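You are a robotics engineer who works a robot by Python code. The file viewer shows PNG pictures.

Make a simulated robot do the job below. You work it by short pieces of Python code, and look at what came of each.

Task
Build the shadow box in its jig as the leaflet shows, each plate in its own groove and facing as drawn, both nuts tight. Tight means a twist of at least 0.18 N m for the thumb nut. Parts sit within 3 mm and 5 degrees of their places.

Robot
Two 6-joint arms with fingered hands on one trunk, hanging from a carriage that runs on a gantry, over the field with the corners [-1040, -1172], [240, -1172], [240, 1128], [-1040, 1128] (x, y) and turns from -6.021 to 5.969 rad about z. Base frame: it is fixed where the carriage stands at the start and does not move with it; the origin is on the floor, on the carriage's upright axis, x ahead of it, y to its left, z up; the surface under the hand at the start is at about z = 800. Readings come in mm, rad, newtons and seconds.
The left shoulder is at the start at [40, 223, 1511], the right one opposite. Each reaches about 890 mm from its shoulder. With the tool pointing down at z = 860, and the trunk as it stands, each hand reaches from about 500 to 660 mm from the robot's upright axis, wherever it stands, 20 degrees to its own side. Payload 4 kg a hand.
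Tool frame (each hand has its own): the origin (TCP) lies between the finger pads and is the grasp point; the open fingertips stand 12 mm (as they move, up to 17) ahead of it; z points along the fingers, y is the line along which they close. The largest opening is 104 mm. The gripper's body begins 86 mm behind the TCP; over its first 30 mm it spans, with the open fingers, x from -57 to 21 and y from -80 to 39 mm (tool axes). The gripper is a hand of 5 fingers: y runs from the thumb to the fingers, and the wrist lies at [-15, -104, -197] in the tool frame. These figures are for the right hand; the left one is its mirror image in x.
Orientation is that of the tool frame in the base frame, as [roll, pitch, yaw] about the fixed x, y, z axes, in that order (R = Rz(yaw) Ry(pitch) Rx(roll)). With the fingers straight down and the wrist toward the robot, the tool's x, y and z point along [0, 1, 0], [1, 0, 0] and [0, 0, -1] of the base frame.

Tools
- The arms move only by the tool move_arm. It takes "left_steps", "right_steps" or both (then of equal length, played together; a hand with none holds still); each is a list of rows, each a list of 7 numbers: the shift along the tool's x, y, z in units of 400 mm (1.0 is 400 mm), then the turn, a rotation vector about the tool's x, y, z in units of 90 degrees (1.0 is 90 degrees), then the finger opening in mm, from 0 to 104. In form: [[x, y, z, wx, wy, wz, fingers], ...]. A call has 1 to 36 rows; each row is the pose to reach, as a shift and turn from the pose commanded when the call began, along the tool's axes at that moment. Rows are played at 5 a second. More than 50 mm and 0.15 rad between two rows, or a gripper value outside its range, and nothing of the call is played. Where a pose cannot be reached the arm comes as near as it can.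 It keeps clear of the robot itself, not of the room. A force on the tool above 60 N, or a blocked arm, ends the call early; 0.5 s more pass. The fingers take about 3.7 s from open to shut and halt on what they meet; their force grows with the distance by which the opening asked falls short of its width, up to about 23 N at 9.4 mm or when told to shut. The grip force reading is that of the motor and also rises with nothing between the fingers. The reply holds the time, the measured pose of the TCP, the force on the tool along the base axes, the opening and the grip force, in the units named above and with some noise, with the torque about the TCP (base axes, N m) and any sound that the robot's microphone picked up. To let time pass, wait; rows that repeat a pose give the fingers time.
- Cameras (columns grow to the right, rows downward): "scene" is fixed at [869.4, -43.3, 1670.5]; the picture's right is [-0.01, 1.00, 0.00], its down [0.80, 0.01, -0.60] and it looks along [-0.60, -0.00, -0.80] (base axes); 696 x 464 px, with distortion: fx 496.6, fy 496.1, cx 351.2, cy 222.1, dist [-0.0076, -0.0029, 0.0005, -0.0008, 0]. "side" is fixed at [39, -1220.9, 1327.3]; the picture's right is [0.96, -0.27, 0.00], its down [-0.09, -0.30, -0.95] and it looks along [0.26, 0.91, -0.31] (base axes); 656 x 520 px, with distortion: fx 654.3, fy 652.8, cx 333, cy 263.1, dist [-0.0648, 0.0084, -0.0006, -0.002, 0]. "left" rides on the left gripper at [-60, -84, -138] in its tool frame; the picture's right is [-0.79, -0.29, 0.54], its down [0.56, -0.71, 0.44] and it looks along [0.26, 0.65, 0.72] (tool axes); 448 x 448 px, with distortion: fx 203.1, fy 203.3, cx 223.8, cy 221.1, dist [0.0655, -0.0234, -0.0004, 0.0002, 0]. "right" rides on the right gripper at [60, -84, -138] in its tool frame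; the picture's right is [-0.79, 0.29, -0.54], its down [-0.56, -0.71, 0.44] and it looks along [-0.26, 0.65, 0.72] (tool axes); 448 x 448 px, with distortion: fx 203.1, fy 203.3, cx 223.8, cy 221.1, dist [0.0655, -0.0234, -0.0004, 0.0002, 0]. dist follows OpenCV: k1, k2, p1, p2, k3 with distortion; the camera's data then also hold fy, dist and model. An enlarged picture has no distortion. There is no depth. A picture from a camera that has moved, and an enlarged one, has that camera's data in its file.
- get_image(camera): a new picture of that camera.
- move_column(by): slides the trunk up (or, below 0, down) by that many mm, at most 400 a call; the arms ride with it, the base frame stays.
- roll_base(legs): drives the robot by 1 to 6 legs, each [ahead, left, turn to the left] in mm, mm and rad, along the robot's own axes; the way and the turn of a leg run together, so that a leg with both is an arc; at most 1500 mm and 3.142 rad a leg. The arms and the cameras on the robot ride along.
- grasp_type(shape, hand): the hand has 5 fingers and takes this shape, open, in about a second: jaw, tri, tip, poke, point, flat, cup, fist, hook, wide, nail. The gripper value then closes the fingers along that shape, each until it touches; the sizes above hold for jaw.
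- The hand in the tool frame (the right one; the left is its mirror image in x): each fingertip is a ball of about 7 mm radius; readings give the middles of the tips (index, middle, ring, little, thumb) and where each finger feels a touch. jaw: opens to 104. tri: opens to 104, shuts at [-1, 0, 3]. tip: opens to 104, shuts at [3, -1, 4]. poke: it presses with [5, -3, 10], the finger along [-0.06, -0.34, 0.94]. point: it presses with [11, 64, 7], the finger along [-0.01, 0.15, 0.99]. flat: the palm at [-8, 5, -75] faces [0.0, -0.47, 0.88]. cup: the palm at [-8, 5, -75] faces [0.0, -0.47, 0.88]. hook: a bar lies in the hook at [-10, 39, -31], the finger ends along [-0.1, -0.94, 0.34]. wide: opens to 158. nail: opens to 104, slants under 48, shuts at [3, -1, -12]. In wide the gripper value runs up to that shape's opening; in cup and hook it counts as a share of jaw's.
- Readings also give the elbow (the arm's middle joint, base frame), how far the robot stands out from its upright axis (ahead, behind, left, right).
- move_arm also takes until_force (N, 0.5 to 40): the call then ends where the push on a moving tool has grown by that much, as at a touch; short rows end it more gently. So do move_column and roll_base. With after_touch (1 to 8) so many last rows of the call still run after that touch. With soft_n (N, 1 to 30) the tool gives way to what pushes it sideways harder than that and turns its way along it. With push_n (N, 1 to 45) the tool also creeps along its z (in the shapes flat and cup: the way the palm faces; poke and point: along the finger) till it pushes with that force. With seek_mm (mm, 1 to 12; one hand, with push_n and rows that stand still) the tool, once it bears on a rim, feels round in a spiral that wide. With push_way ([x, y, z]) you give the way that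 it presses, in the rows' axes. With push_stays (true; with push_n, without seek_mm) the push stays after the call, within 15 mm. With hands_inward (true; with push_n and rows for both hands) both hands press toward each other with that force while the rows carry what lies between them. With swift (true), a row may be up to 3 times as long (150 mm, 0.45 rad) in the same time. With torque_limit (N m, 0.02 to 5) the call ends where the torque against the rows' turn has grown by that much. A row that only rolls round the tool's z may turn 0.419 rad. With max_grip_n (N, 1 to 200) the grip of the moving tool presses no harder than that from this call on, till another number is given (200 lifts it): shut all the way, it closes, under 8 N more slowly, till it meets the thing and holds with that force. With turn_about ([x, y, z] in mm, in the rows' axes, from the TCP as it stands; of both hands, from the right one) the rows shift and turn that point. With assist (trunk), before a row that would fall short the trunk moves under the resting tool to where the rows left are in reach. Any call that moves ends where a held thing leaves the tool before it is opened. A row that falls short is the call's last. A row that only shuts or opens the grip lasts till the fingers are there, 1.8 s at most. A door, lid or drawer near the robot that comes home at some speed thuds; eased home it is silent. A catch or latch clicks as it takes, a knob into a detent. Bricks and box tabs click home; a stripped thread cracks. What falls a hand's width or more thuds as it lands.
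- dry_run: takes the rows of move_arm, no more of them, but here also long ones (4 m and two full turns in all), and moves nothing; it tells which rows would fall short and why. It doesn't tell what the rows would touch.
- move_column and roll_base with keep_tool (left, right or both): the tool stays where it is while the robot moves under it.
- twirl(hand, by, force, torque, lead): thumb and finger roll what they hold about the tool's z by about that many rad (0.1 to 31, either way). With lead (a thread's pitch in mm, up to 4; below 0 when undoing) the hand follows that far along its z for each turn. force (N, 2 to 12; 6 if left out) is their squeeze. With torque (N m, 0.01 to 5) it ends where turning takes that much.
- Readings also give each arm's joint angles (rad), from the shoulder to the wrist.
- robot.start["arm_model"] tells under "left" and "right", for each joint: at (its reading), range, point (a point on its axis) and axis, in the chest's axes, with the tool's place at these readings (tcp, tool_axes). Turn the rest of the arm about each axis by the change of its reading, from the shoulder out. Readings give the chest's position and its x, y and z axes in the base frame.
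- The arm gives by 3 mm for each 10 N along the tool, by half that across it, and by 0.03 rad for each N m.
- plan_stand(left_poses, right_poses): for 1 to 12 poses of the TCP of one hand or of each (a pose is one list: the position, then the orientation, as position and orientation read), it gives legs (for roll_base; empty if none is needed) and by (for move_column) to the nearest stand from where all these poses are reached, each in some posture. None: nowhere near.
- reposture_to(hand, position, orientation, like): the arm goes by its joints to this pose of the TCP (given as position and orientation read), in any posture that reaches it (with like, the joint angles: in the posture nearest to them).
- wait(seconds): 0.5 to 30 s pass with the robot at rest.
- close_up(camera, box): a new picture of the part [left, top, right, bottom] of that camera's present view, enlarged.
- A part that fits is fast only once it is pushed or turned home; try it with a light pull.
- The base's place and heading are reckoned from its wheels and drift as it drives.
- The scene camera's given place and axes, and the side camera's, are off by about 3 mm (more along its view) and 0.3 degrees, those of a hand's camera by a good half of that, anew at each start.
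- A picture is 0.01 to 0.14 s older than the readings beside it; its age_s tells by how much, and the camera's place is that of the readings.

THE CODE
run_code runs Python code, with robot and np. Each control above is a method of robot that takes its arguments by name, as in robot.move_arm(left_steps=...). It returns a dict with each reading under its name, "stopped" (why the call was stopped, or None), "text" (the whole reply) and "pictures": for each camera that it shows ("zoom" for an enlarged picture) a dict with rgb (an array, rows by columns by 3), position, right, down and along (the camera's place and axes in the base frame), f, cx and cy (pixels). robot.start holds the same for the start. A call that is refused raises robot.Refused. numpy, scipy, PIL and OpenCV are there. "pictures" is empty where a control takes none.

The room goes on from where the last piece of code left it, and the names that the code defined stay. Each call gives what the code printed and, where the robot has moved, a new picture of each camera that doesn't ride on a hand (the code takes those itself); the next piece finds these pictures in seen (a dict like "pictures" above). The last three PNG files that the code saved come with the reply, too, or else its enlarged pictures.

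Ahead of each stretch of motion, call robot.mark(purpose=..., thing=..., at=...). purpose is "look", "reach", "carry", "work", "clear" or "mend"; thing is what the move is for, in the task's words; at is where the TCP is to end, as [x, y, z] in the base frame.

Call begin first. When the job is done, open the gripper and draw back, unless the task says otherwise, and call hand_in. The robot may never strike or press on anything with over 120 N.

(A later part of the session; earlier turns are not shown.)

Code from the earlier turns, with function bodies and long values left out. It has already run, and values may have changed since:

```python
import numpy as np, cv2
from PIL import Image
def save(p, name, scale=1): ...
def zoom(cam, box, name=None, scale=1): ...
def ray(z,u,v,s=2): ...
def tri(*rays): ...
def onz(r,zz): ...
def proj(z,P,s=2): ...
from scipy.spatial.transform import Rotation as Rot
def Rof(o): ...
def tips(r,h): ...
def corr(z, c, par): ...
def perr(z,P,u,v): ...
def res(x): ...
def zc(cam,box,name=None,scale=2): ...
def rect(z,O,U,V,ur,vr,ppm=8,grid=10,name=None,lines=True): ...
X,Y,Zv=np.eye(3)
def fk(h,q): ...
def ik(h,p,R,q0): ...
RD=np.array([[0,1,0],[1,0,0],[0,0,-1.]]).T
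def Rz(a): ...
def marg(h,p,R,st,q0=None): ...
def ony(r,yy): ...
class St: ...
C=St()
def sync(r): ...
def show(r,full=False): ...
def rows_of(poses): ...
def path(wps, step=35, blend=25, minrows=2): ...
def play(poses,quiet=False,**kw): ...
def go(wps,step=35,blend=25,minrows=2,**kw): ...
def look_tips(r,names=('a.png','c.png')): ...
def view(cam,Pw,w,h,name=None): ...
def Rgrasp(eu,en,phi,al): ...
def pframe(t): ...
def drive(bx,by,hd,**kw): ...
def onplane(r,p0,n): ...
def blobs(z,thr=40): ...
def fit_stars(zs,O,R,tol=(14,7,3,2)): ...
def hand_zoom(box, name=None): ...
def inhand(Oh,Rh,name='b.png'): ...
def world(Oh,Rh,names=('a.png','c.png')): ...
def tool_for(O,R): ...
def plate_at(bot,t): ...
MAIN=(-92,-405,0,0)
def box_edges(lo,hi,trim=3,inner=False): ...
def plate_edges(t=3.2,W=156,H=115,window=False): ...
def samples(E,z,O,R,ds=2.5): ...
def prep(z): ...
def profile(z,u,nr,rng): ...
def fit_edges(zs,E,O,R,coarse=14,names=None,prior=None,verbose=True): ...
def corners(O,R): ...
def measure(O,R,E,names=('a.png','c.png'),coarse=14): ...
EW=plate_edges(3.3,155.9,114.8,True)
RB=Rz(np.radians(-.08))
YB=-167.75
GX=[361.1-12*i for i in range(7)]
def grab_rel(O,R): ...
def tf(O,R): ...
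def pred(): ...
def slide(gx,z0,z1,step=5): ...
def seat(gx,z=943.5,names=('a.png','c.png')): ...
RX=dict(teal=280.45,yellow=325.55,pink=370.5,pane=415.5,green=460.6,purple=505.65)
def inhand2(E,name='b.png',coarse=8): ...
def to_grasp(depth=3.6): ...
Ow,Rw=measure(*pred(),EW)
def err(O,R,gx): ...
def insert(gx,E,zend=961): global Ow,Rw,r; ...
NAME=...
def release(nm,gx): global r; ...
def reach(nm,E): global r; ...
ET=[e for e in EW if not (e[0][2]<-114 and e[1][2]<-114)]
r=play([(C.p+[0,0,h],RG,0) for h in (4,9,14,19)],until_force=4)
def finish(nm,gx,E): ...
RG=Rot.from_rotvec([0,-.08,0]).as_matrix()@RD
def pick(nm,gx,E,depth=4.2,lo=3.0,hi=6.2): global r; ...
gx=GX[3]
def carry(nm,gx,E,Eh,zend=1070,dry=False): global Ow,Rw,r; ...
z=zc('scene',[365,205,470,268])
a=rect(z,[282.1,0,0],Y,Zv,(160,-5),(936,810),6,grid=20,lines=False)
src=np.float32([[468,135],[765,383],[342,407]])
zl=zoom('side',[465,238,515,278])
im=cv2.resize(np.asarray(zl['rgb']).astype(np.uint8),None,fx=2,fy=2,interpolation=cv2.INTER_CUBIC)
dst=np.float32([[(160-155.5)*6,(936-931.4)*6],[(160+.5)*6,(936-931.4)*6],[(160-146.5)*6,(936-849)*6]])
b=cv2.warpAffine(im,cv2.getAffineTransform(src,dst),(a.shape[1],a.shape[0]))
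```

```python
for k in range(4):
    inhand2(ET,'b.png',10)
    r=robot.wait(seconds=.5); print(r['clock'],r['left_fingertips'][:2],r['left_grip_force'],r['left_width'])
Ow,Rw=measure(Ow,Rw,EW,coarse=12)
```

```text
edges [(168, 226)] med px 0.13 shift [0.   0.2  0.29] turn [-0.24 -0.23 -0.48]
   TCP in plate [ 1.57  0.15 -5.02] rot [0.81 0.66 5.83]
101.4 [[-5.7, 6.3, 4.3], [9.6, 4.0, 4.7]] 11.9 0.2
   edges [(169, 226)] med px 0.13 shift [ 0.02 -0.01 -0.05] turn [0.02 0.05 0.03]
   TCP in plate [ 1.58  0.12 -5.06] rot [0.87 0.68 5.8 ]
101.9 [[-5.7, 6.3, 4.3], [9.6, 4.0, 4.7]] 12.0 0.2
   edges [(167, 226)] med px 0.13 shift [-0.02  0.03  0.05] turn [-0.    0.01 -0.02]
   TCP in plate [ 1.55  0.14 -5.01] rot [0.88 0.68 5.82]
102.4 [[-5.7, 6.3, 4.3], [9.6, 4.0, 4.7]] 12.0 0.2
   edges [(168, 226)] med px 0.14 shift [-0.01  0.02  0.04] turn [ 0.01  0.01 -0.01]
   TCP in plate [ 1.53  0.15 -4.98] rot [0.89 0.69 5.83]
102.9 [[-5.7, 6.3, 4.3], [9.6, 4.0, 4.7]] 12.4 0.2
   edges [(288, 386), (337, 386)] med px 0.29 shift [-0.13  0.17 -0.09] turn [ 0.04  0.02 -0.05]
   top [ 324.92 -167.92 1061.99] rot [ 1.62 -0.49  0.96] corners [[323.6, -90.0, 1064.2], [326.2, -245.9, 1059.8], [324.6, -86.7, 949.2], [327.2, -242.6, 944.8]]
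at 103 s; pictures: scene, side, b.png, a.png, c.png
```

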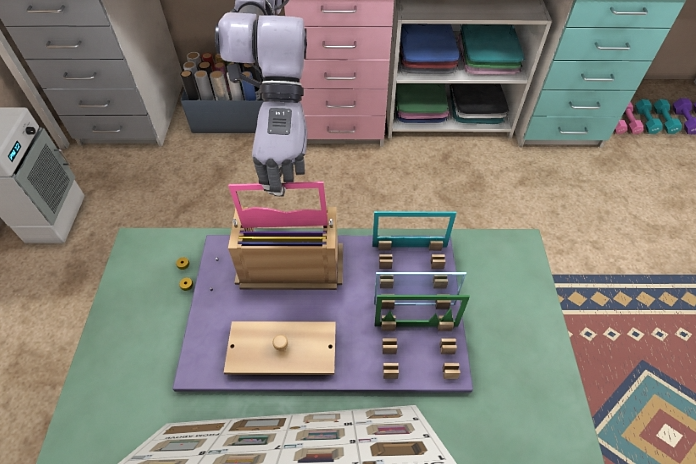

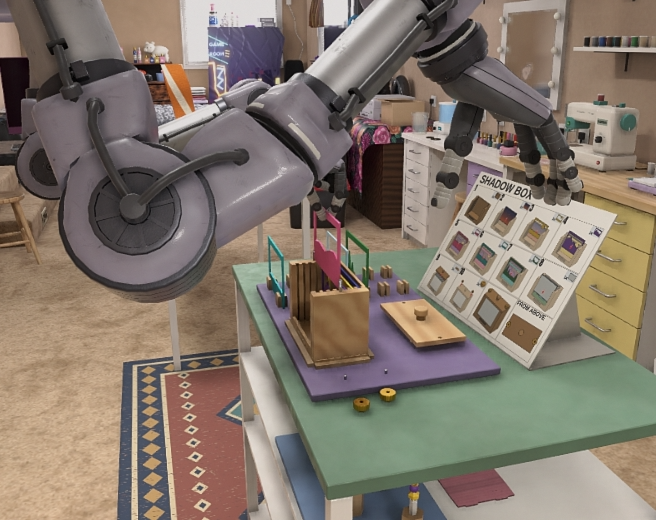

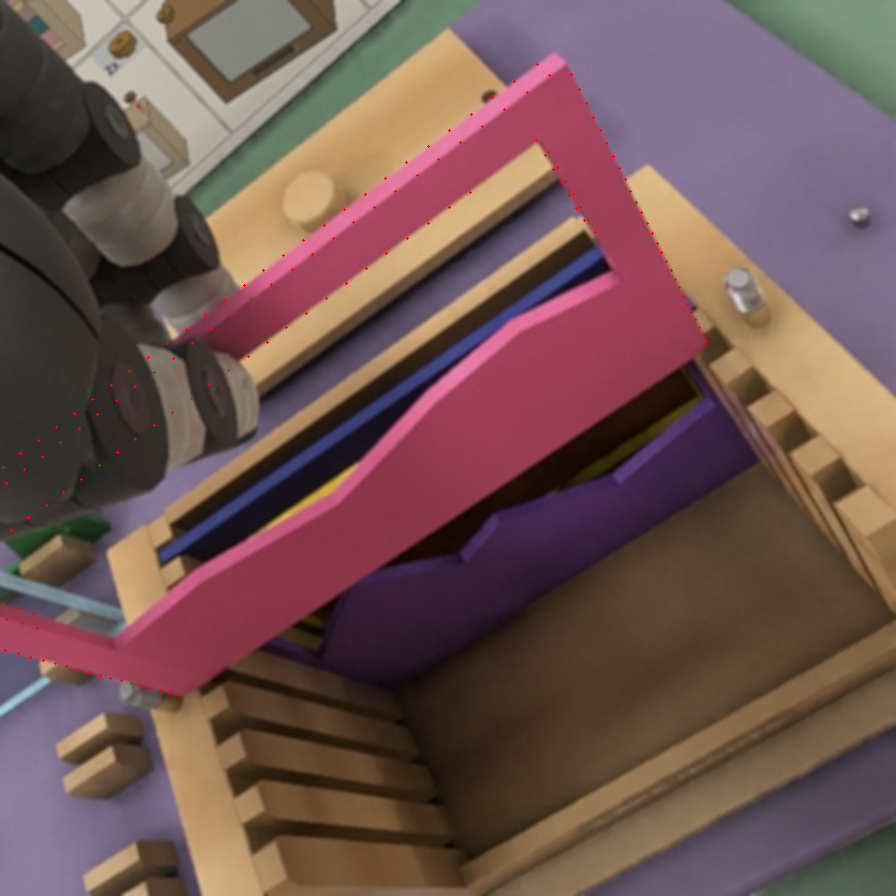

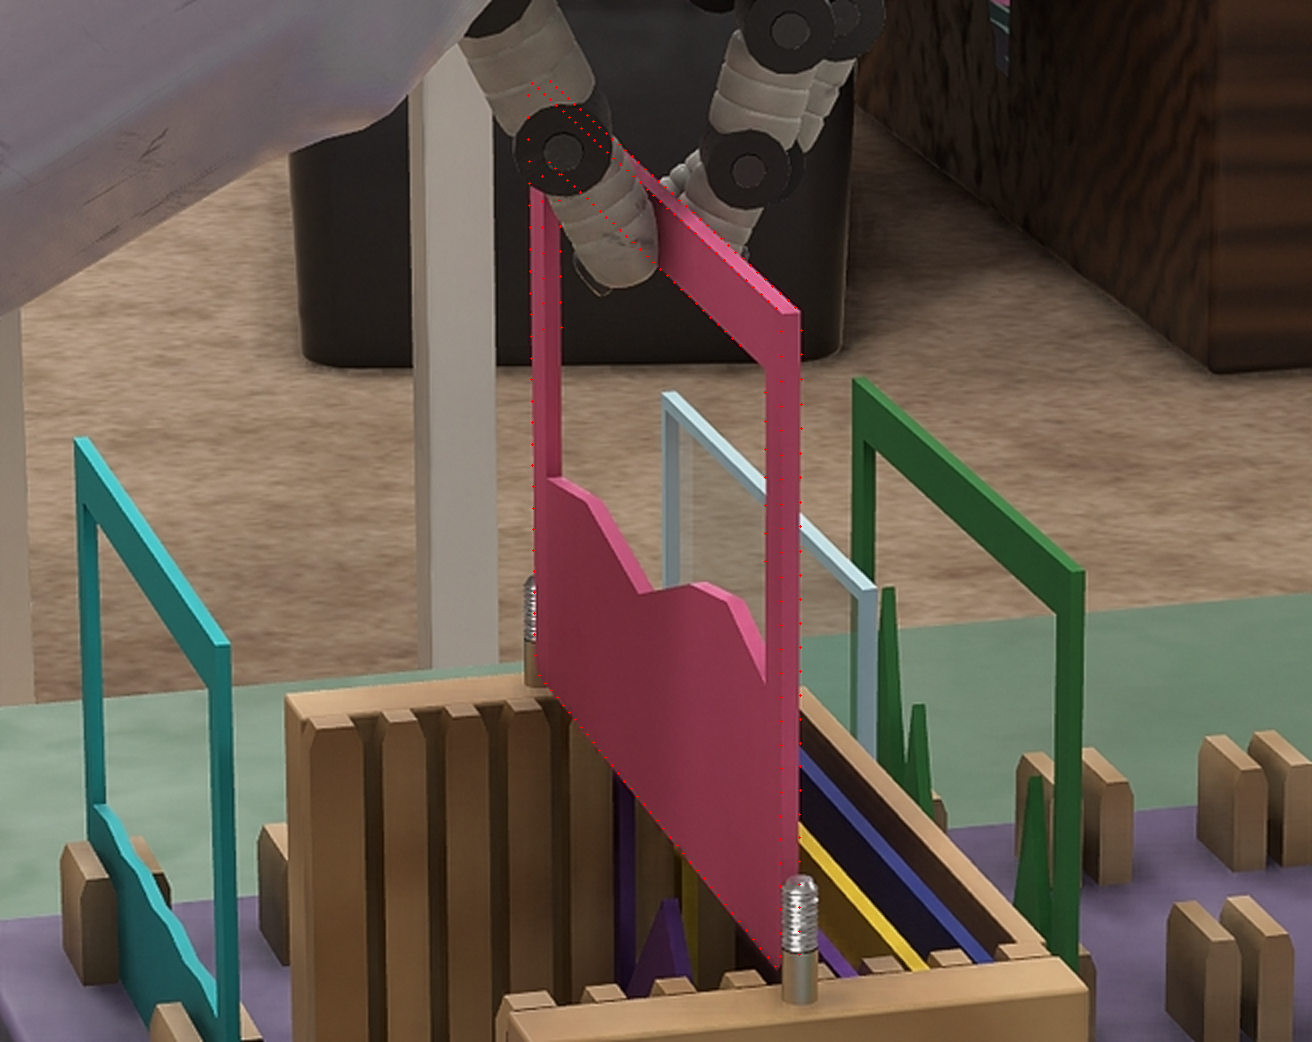

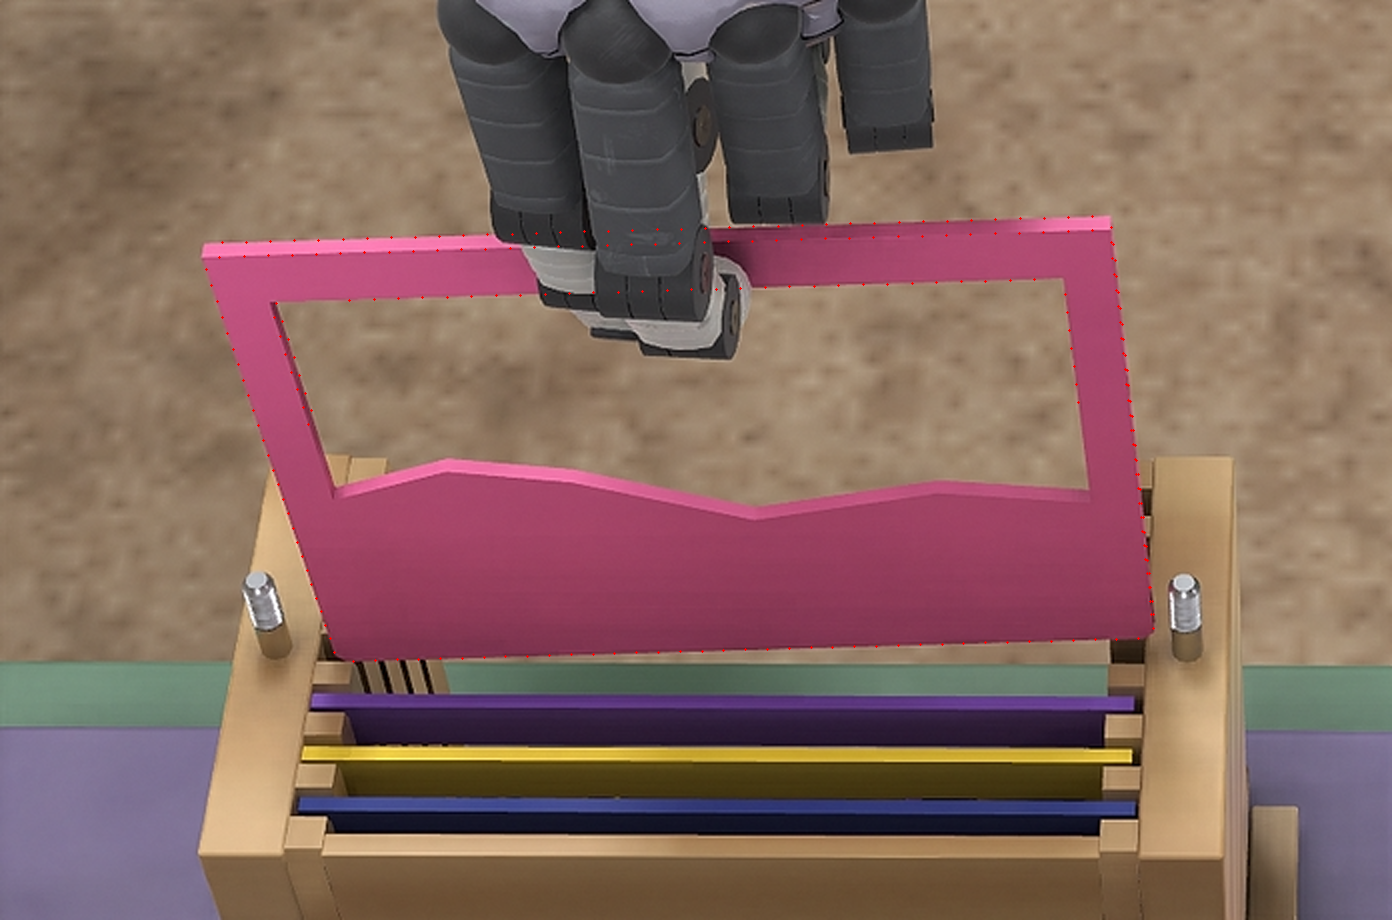

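```python
Rm=Rot.from_rotvec(np.radians([-.4,0,-.3])).as_matrix()@Rw
grab_rel(Ow,Rm)
p0,R0=tf([gx+.15,YB,1062],RB)
ps=path([(p0,R0,0)],minrows=2)+slide(gx+.15,1062,962)
r=play(ps,until_force=3)
if r['stopped'] is None: inhand2(ET,'b.png',6); release('pink',gx)
else: Ow,Rw=measure(*pred(),EW,coarse=14)
```

```text
t 104.8 stop: stopped in row 7 (left hand): the force on the tool changed by as much as was asked; the commanded pose now lies on the row's line, as far along as the tool got | pos [326.2, -167.8, 1051.2] rot [-0.22 -5.42 -5.77] F [0.2, 0.6, 0.2] M [0.03, -0.02, -0.03] w 0.2 gf 11.9 chest [-91.9, -404.9, 1511.3]
   q [-0.215, -0.101, 0.0, 2.128, 0.007, -1.176, -0.157] tips [[-5.7, 6.3, 4.3], [9.3, 4.7, 3.6], [27.7, -5.3, -66.0], [42.4, -7.2, -70.0], [0.5, -7.1, 2.6]]
   > left_touch: [[-6.1, 0.2, 2.8], [9.9, 0.0, 4.1], -, -, [0.3, -2.3, 3.6]]
   > left joints allow a turn about the tool's z of: [1.745, -0.175]
   > stopped in row 7 (left hand): the force on the tool changed by as much as was asked; the commanded pose now lies on the row's line, as far along as the tool got
   cmd [ 326.2 -167.8 1051.2]
   edges [(304, 386), (336, 386)] med px 0.25 shift [0.11 0.92 0.1 ] turn [-1.34  0.73 -0.35]
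   top [ 325.9  -167.08 1057.16] rot [-1.28  0.47 -0.64] corners [[326.8, -89.1, 1055.4], [325.0, -245.1, 1058.9], [325.8, -91.7, 940.4], [324.1, -247.6, 943.9]]
at 105 s; pictures: scene, side, a.png, c.png
```

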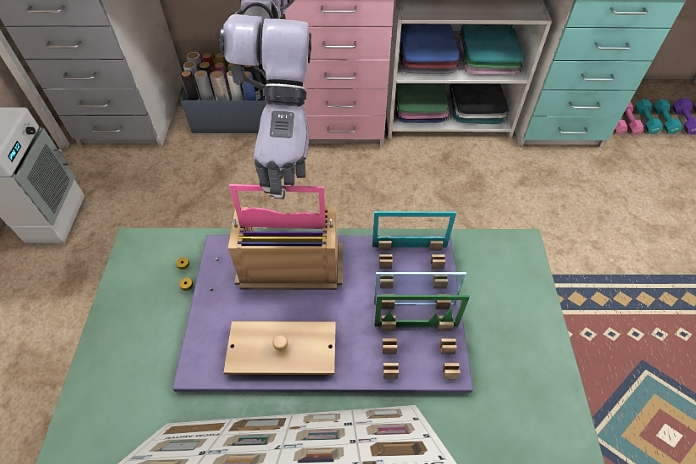

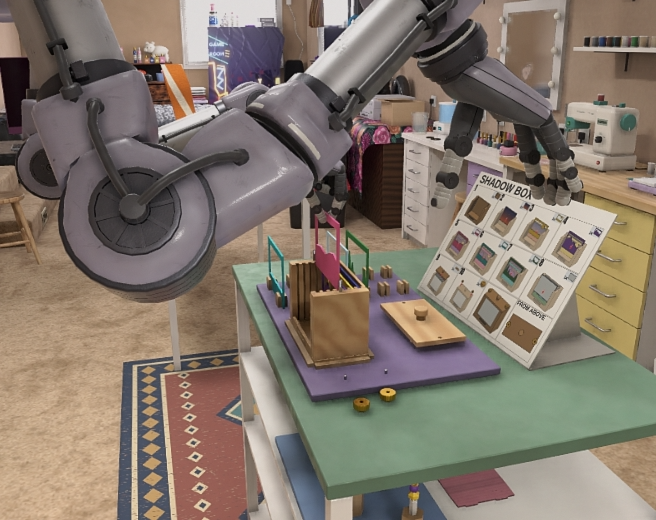

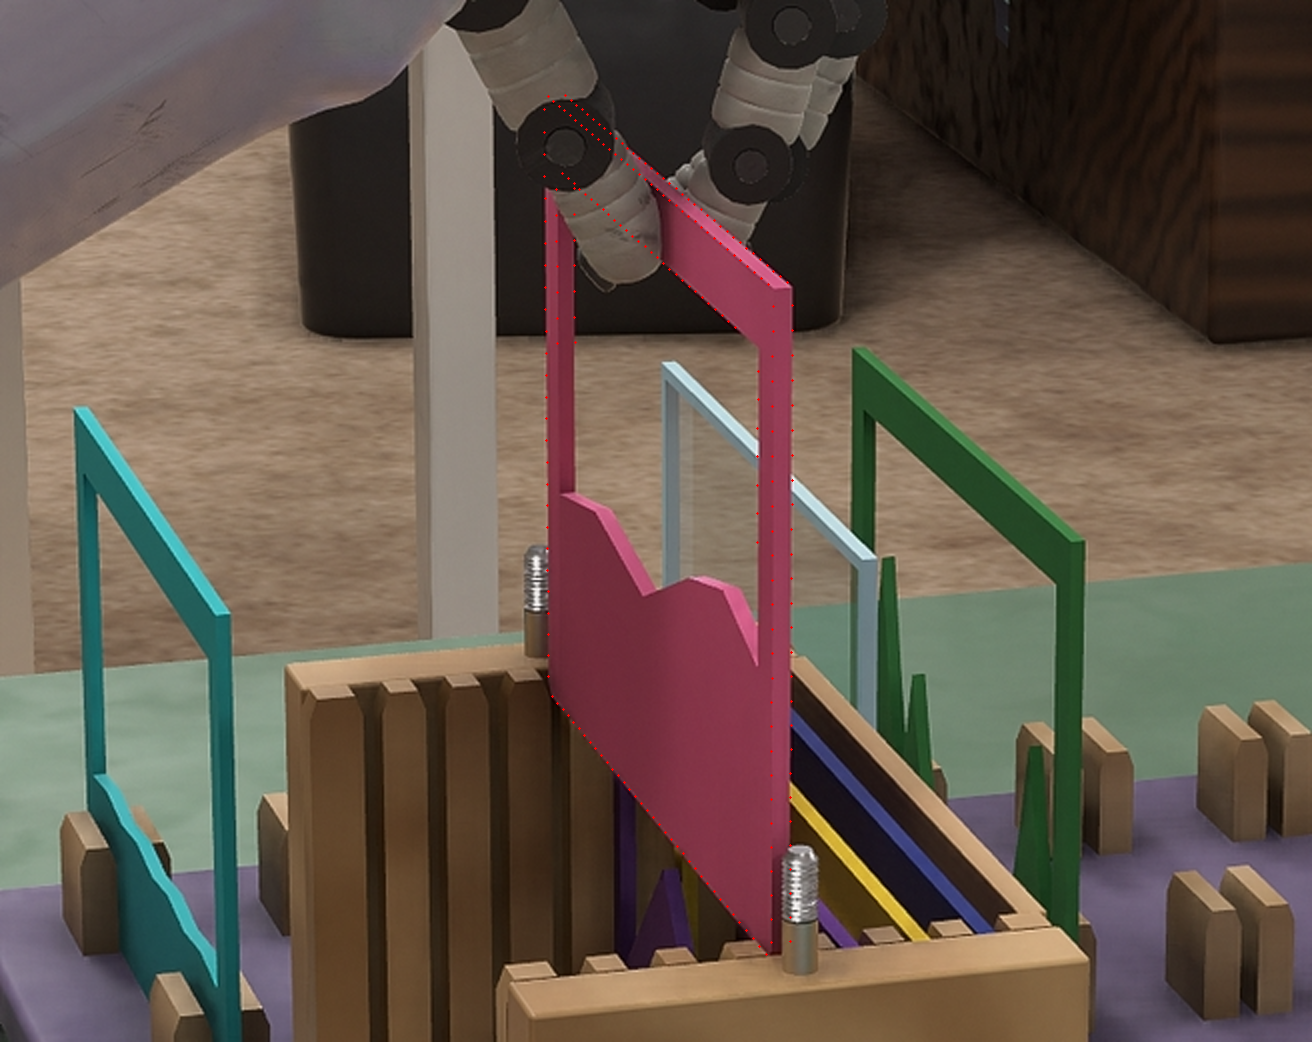

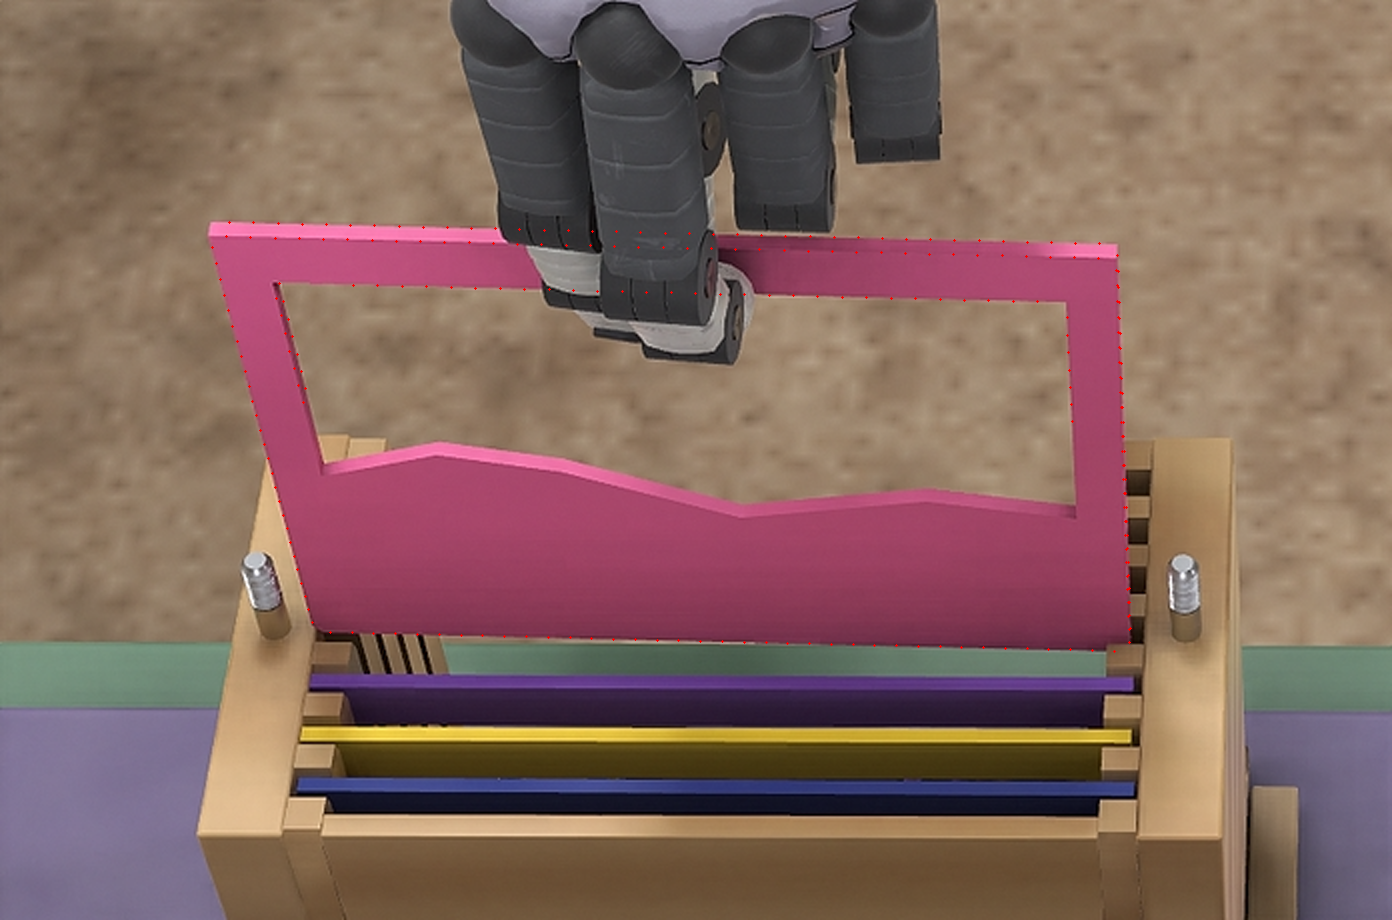

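```python
R1=Rot.from_rotvec(np.radians([.55,-.1,.3])).as_matrix()@C.R
r=play([(C.p+[0,.5,.6],R1,0),(C.p+[0,.9,.3],R1,0),(C.p+[0,.9,-1.5],R1,0),(C.p+[0,.9,-4],R1,0),(C.p+[0,.6,-8],R1,0),(C.p+[0,.3,-12],R1,0)],until_force=3)
Ow,Rw=measure(*pred(),ET,coarse=14); inhand2(ET,'b.png',10)
```

```text
t 106.3 stop: None | pos [326.1, -167.1, 1039.1] rot [ 0.33 -5.44 -5.23] F [-1.3, 0.8, -0.5] M [-0.01, -0.04, -0.02] w 0.2 gf 12.1 chest [-91.9, -405.0, 1511.3]
   q [-0.223, -0.105, 0.0, 2.091, -0.007, -1.131, -0.154] tips [[-5.7, 6.3, 4.3], [9.3, 4.7, 3.6], [27.7, -5.3, -66.0], [42.4, -7.2, -70.0], [0.5, -7.1, 2.6]]
   > left_touch: [[-5.5, 1.1, 3.5], [9.3, 0.2, 3.9], -, -, [0.0, -1.9, 4.4]]
   > left joints allow a turn about the tool's z of: [1.745, -0.175]
   cmd [ 326.2 -167.5 1039.2]
   edges [(236, 327), (263, 327)] med px 0.23 shift [-0.03  1.23 -0.74] turn [-1.42  0.49 -0.29]
   top [ 325.76 -166.53 1044.32] rot [-0.8   0.13 -0.29] corners [[326.1, -88.5, 1043.2], [325.4, -244.5, 1045.4], [325.9, -90.1, 928.2], [325.1, -246.1, 930.4]]
   edges [(168, 232)] med px 0.17 shift [0.41 0.24 0.18] turn [ 0.43 -2.04  0.52]
   TCP in plate [ 1.29 -0.05 -4.8 ] rot [-1.08  1.21  5.14]
at 106 s; pictures: scene, side, a.png, c.png, b.png
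```

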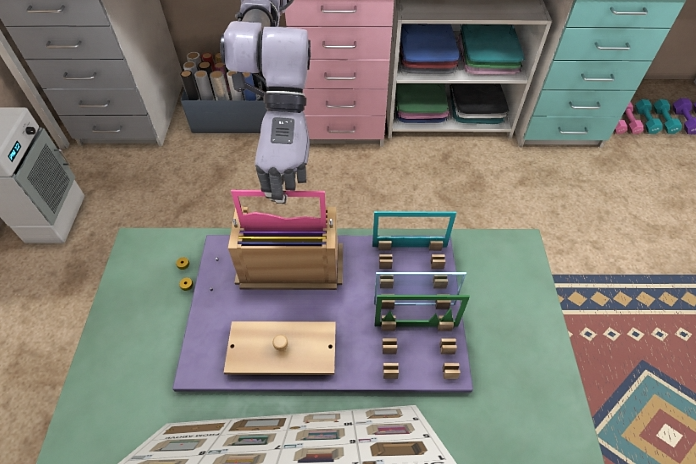

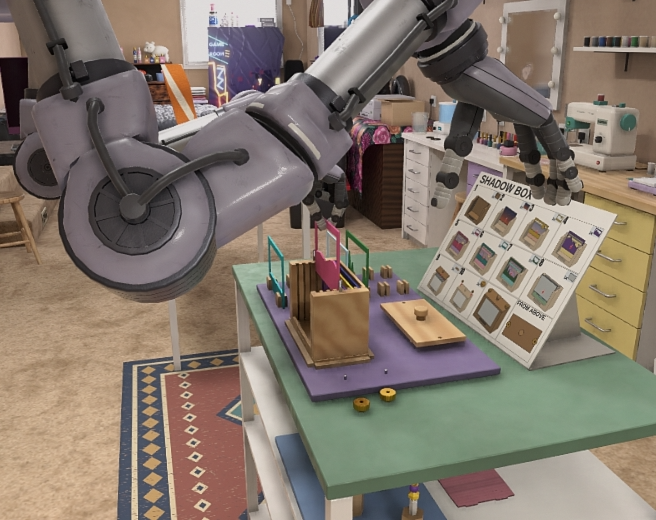

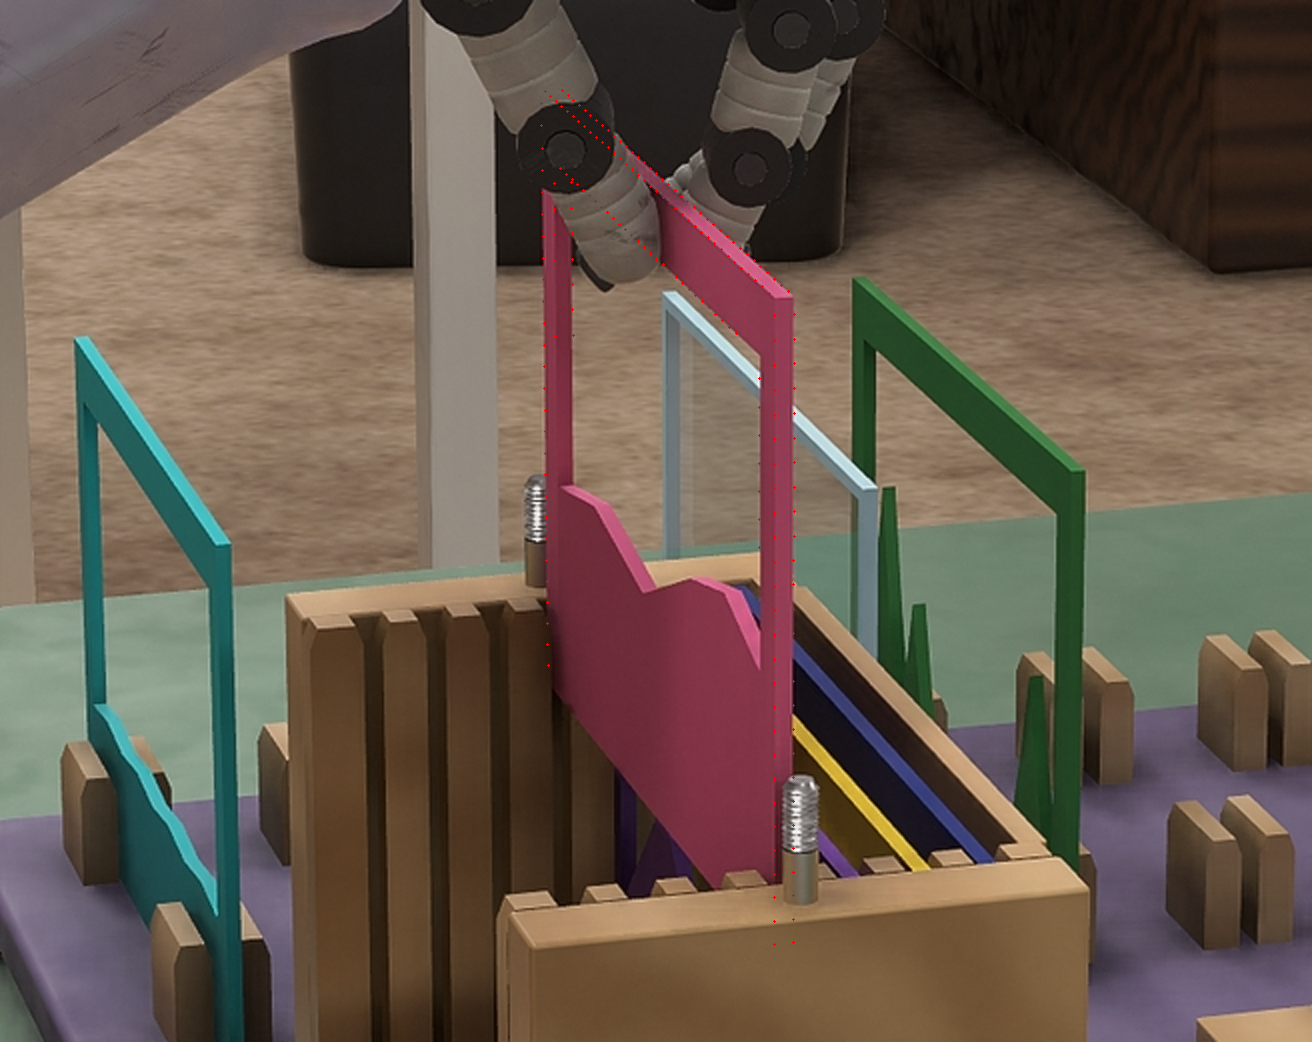

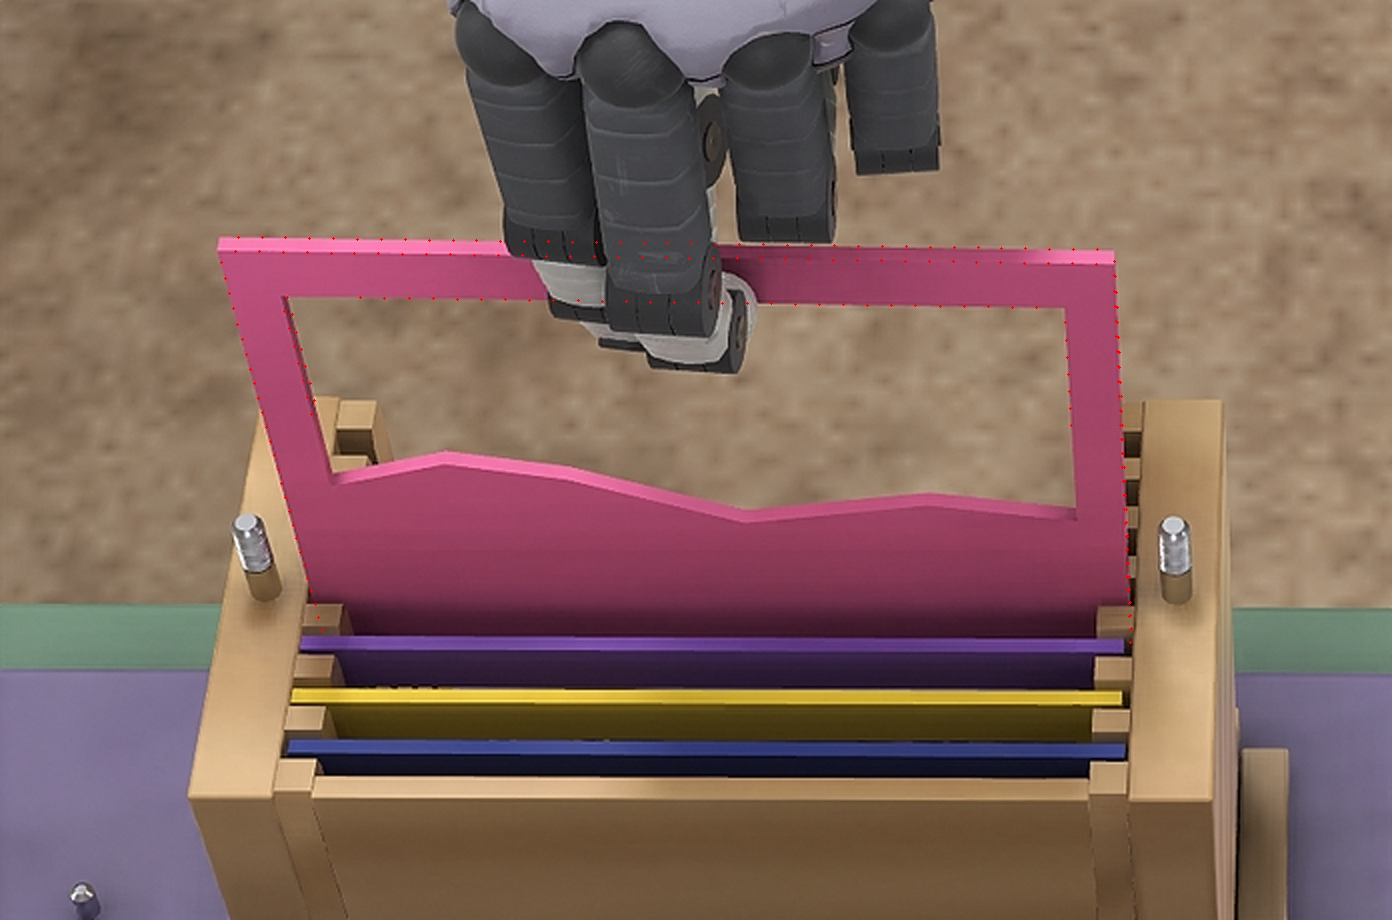

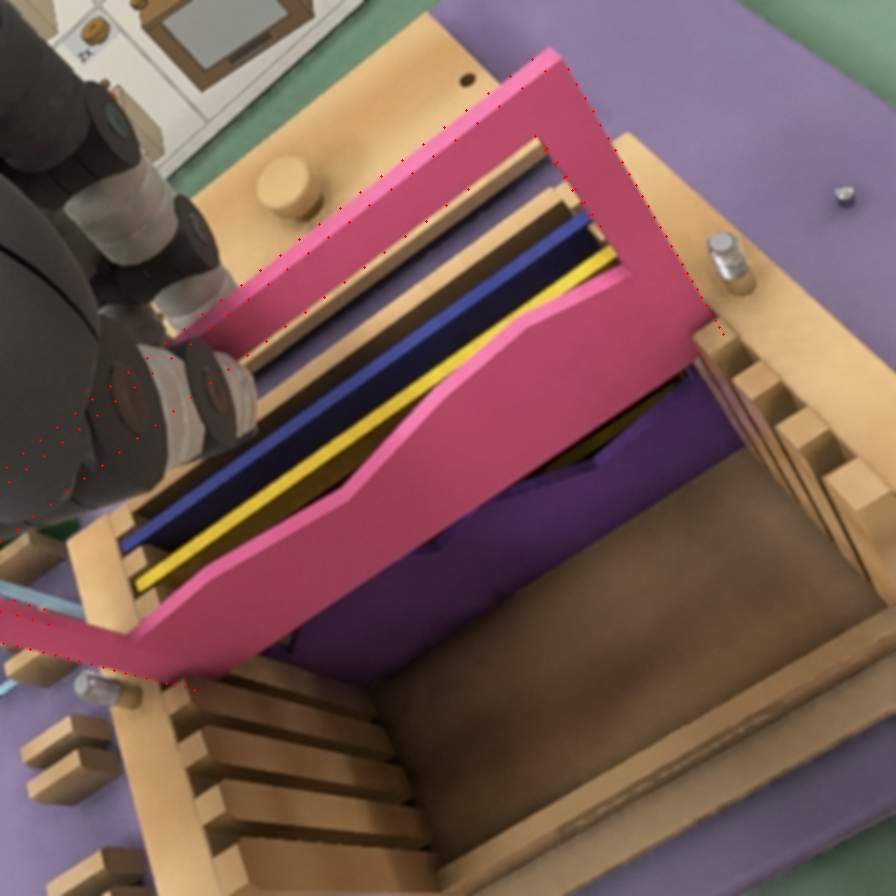

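```python
grab_rel(Ow,Rot.from_rotvec(np.radians([.3,0,.1])).as_matrix()@Rw)
r=play(slide(gx+.2,Ow[2],962),until_force=3)
if r['stopped'] is None: release('pink',gx)
else: Ow,Rw=measure(*pred(),ET,coarse=14)
```

```text
t 110.6 stop: None | pos [323.2, -168.8, 956.6] rot [ 0.73 -5.4  -5.3 ] F [0.0, 1.0, -0.1] M [0.0, 0.0, -0.01] w 0.2 gf 12.1 chest [-91.9, -405.0, 1511.3]
   q [-0.241, -0.089, 0.0, 1.84, -0.003, -0.862, -0.148] tips [[-5.7, 6.3, 4.3], [9.3, 4.7, 3.6], [27.7, -5.3, -66.0], [42.4, -7.2, -70.0], [0.5, -7.1, 2.6]]
   > left_touch: [[-5.6, 0.5, 2.4], [10.2, -0.1, 2.5], -, -, [0.0, -2.5, 4.3]]
   > left joints allow a turn about the tool's z of: [2.269, -0.349]
   cmd [ 325.75 -168.68  956.88]
t 112.1 stop: None | pos [323.2, -168.8, 956.8] rot [ 0.66 -5.52 -5.3 ] F [-0.9, 0.2, -0.2] M [-0.01, -0.02, -0.05] w 19.8 gf 0.2 chest [-91.9, -405.0, 1511.3]
   q [-0.243, -0.089, 0.0, 1.841, -0.005, -0.862, -0.148] tips [[-6.4, 16.9, 4.5], [11.2, 17.1, 3.8], [26.6, -6.8, -56.0], [41.8, -8.4, -63.5], [-0.4, -17.8, 2.6]]
   > left_mean force: [0.05, -0.01, 0.17]
   > right_mean force: [0.05, -0.09, 0.05]
   > left joints allow a turn about the tool's z of: [2.269, -0.349]
   cmd [ 325.75 -168.68  956.88]
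   edges [(93, 106), (86, 106)] med px 0.22 shift [ 0.28 -0.3   0.3 ] turn [-0.1  -0.27  0.04]
   seat: ends [[325.4, -90.1, 943.7], [325.3, -246.1, 943.9]]
at 112 s; pictures: scene, side, a.png, c.png
```

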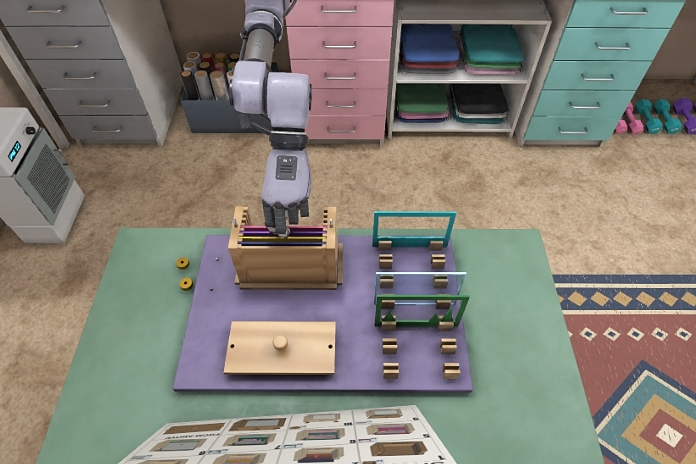

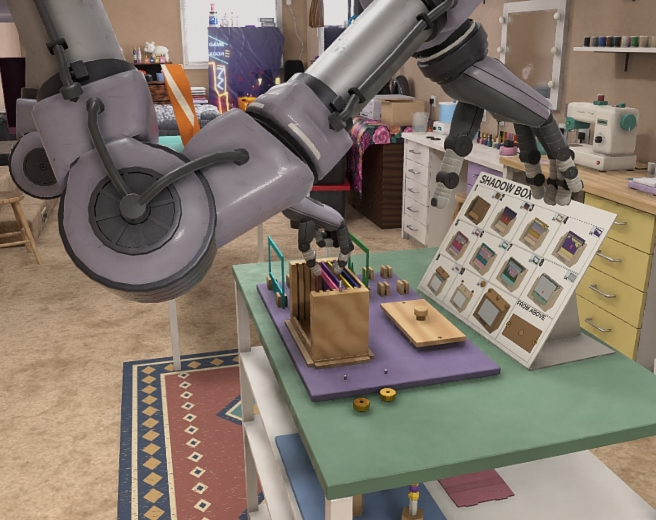

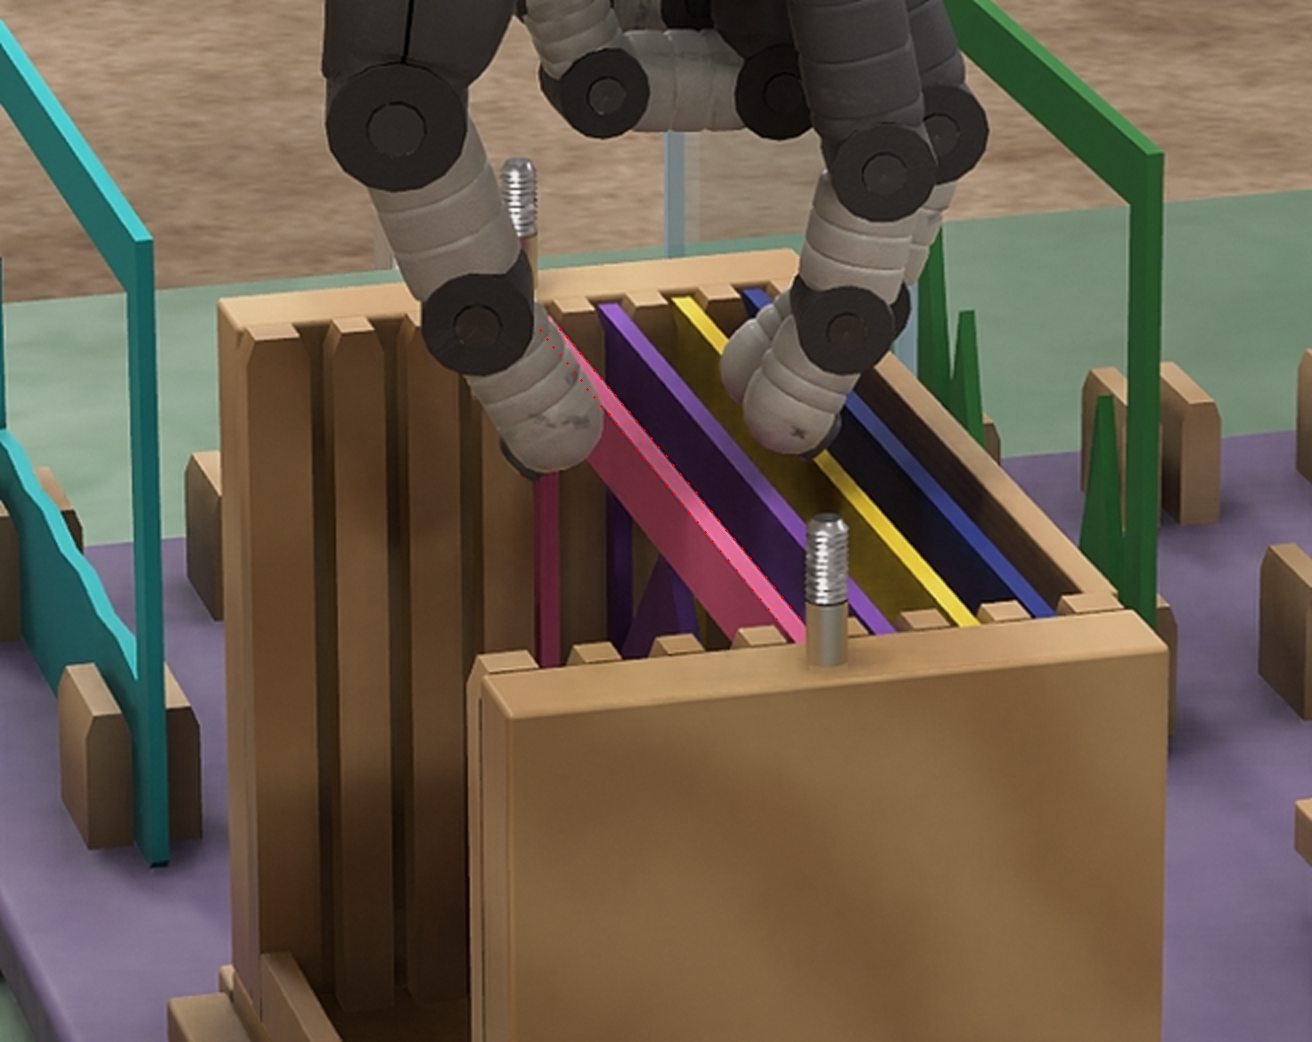

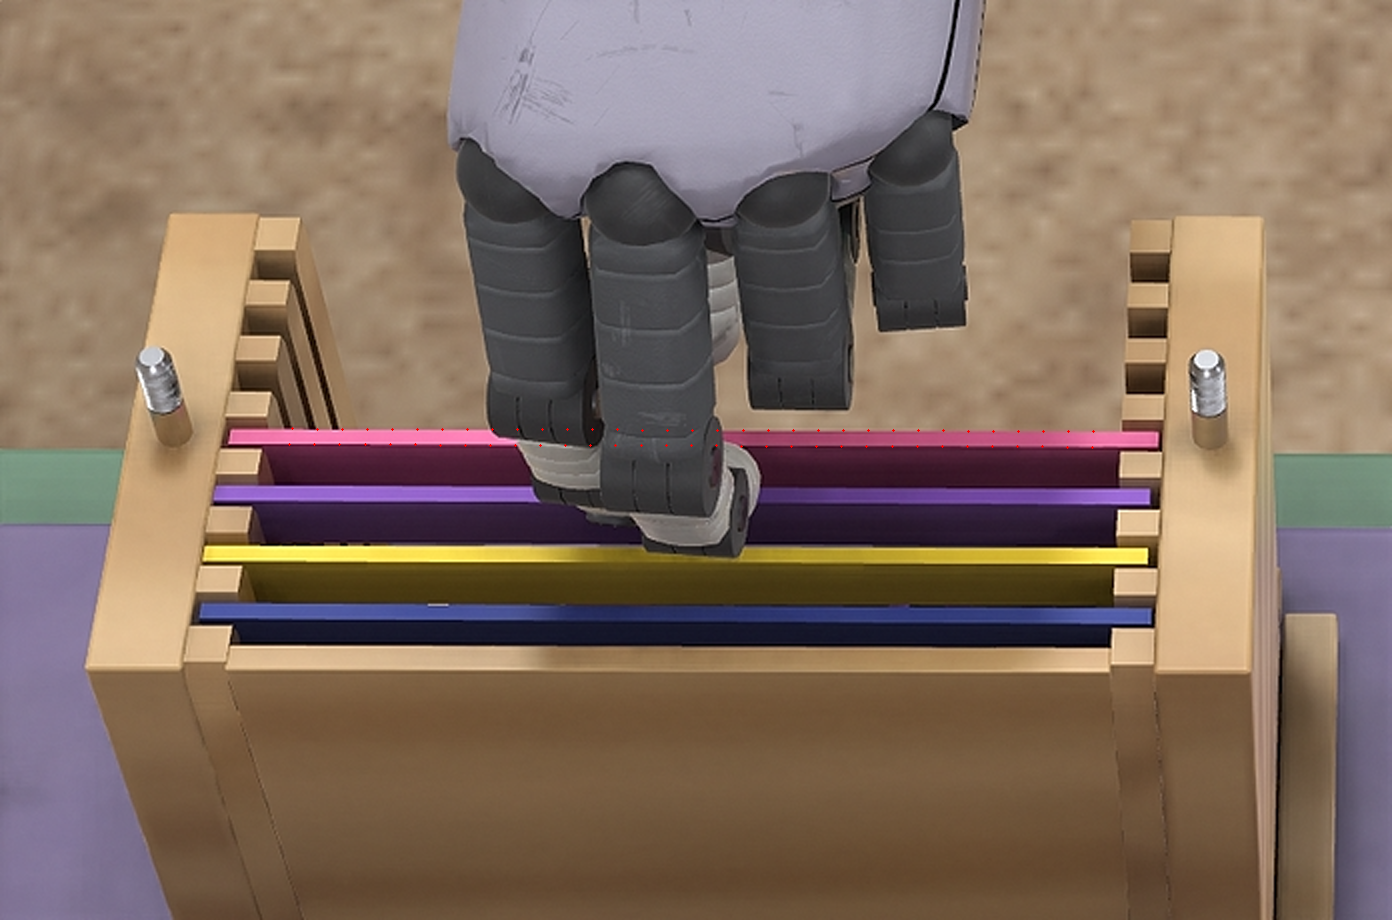

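```python
YB=-167.9; gx=GX[4]
q=np.array(r['left_joint angles'])
for p in [(282,77.5,927),(282,77.5,985),(282,62,1010),(282,50,1010),(282,34,1073),(295,25,1073),(290,0,1091),(314,-168,1091)]: print(p,marg('left',p,Rz(-.06)@RG,MAIN,q))
C.p[0]=325.3
reach('teal',ET)
pick('teal',gx,ET,depth=3.8)
```

```text
(282, 77.5, 927) (np.float64(0.789941856984459), array([-0.36,  0.65,  0.  ,  1.6 ,  0.69, -0.51, -0.07]))
(282, 77.5, 985) (np.float64(0.6752420702812507), array([-0.48,  0.8 ,  0.  ,  1.79,  0.6 , -0.53,  0.19]))
(282, 62, 1010) (np.float64(0.62632330243201), array([-0.53,  0.85,  0.  ,  1.89,  0.52, -0.56,  0.34]))
(282, 50, 1010) (np.float64(0.6050845652933974), array([-0.52,  0.81,  0.  ,  1.91,  0.49, -0.6 ,  0.33]))
(282, 34, 1073) (np.float64(0.4369917376125976), array([-0.68,  1.09,  0.  ,  2.08,  0.31, -0.57,  0.78]))
(295, 25, 1073) (np.float64(0.4248376550907218), array([-0.56,  0.96,  0.  ,  2.09,  0.41, -0.69,  0.59]))
(290, 0, 1091) (np.float64(0.32940532021819857), array([-0.57,  0.95,  0.  ,  2.18,  0.36, -0.78,  0.63]))
(314, -168, 1091) (np.float64(0.25120097010187636), array([-0.2 , -0.15,  0.  ,  2.25, -0.05, -1.33, -0.15]))
t 114.7 stop: None | pos [280.1, 77.1, 944.5] rot [-0.16 -4.56  0.19] F [0.3, -0.4, -0.4] M [-0.02, -0.01, 0.0] w 19.9 gf 0.1 chest [-91.9, -405.1, 1511.3]
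   q [-0.412, 0.667, 0.0, 1.672, 0.545, -0.517, 0.141] tips [[-6.4, 16.9, 4.5], [11.2, 17.1, 3.8], [26.6, -6.8, -56.0], [42.7, -9.6, -62.5], [-0.4, -17.8, 2.6]]
   > left joints allow a turn about the tool's z of: [2.793, -3.142]
   cmd [281.65  77.55 946.  ]
   edges [(193, 264)] med px 0.09 shift [-0.16  0.28 -1.03] turn [0.19 0.17 0.32]
   TCP in plate [ 0.96  0.21 13.55] rot [ 0.2   0.19 -0.31]
t 117.8 stop: None | pos [280.5, 75.8, 929.1] rot [-0.05 -4.56  0.19] F [0.1, 0.1, 0.2] M [-0.05, 0.02, 0.02] w 0.0 gf 12.6 chest [-91.9, -405.0, 1511.3]
   q [-0.379, 0.627, 0.0, 1.616, 0.567, -0.503, 0.072] tips [[-5.6, 4.4, 4.7], [9.3, 5.2, 3.6], [27.5, -5.3, -63.7], [42.0, -8.8, -68.1], [0.3, -7.7, 2.9]]
   > left_mean force: [-0.11, 0.25, 0.3]
   > left_touch: [[-6.0, -0.2, 3.9], [9.8, -0.1, 3.0], -, -, [0.3, -2.8, 3.6]]
   > right_mean force: [-0.11, 0.15, 0.04]
   > left joints allow a turn about the tool's z of: [2.618, -3.142]
   cmd [281.99  77.34 928.65]
   edges [(176, 227)] med px 0.11 shift [-0.09 -1.16  0.12] turn [-0.55  0.16  0.18]
   TCP in plate [ 2.47  0.03 -3.6 ] rot [ 0.37 -0.36 -0.47]
t 119.8 stop: None | pos [280.0, 77.7, 962.9] rot [-0.05 -4.56  0.19] F [0.0, -0.5, -0.3] M [-0.01, -0.01, -0.02] w 0.0 gf 11.7 chest [-91.9, -404.9, 1511.3]
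   q [-0.443, 0.71, 0.0, 1.726, 0.518, -0.531, 0.218] tips [[-5.2, 4.5, 4.4], [9.3, 5.2, 3.6], [26.0, -5.2, -66.3], [42.3, -6.8, -70.6], [0.3, -7.7, 2.9]]
   > left_touch: [[-5.8, -0.3, 3.3], [9.9, -0.5, 3.6], -, -, [0.8, -2.9, 3.0]]
   > left joints allow a turn about the tool's z of: [2.443, -2.793]
   cmd [281.99  77.34 962.65]
   edges [(167, 224)] med px 0.07 shift [-0.31  0.19 -0.01] turn [ 0.98  1.33 -0.22]
   TCP in plate [ 2.35  0.24 -3.6 ] rot [ 1.67  0.63 -0.15]
at 120 s; pictures: scene, side, a.png, b.png
```

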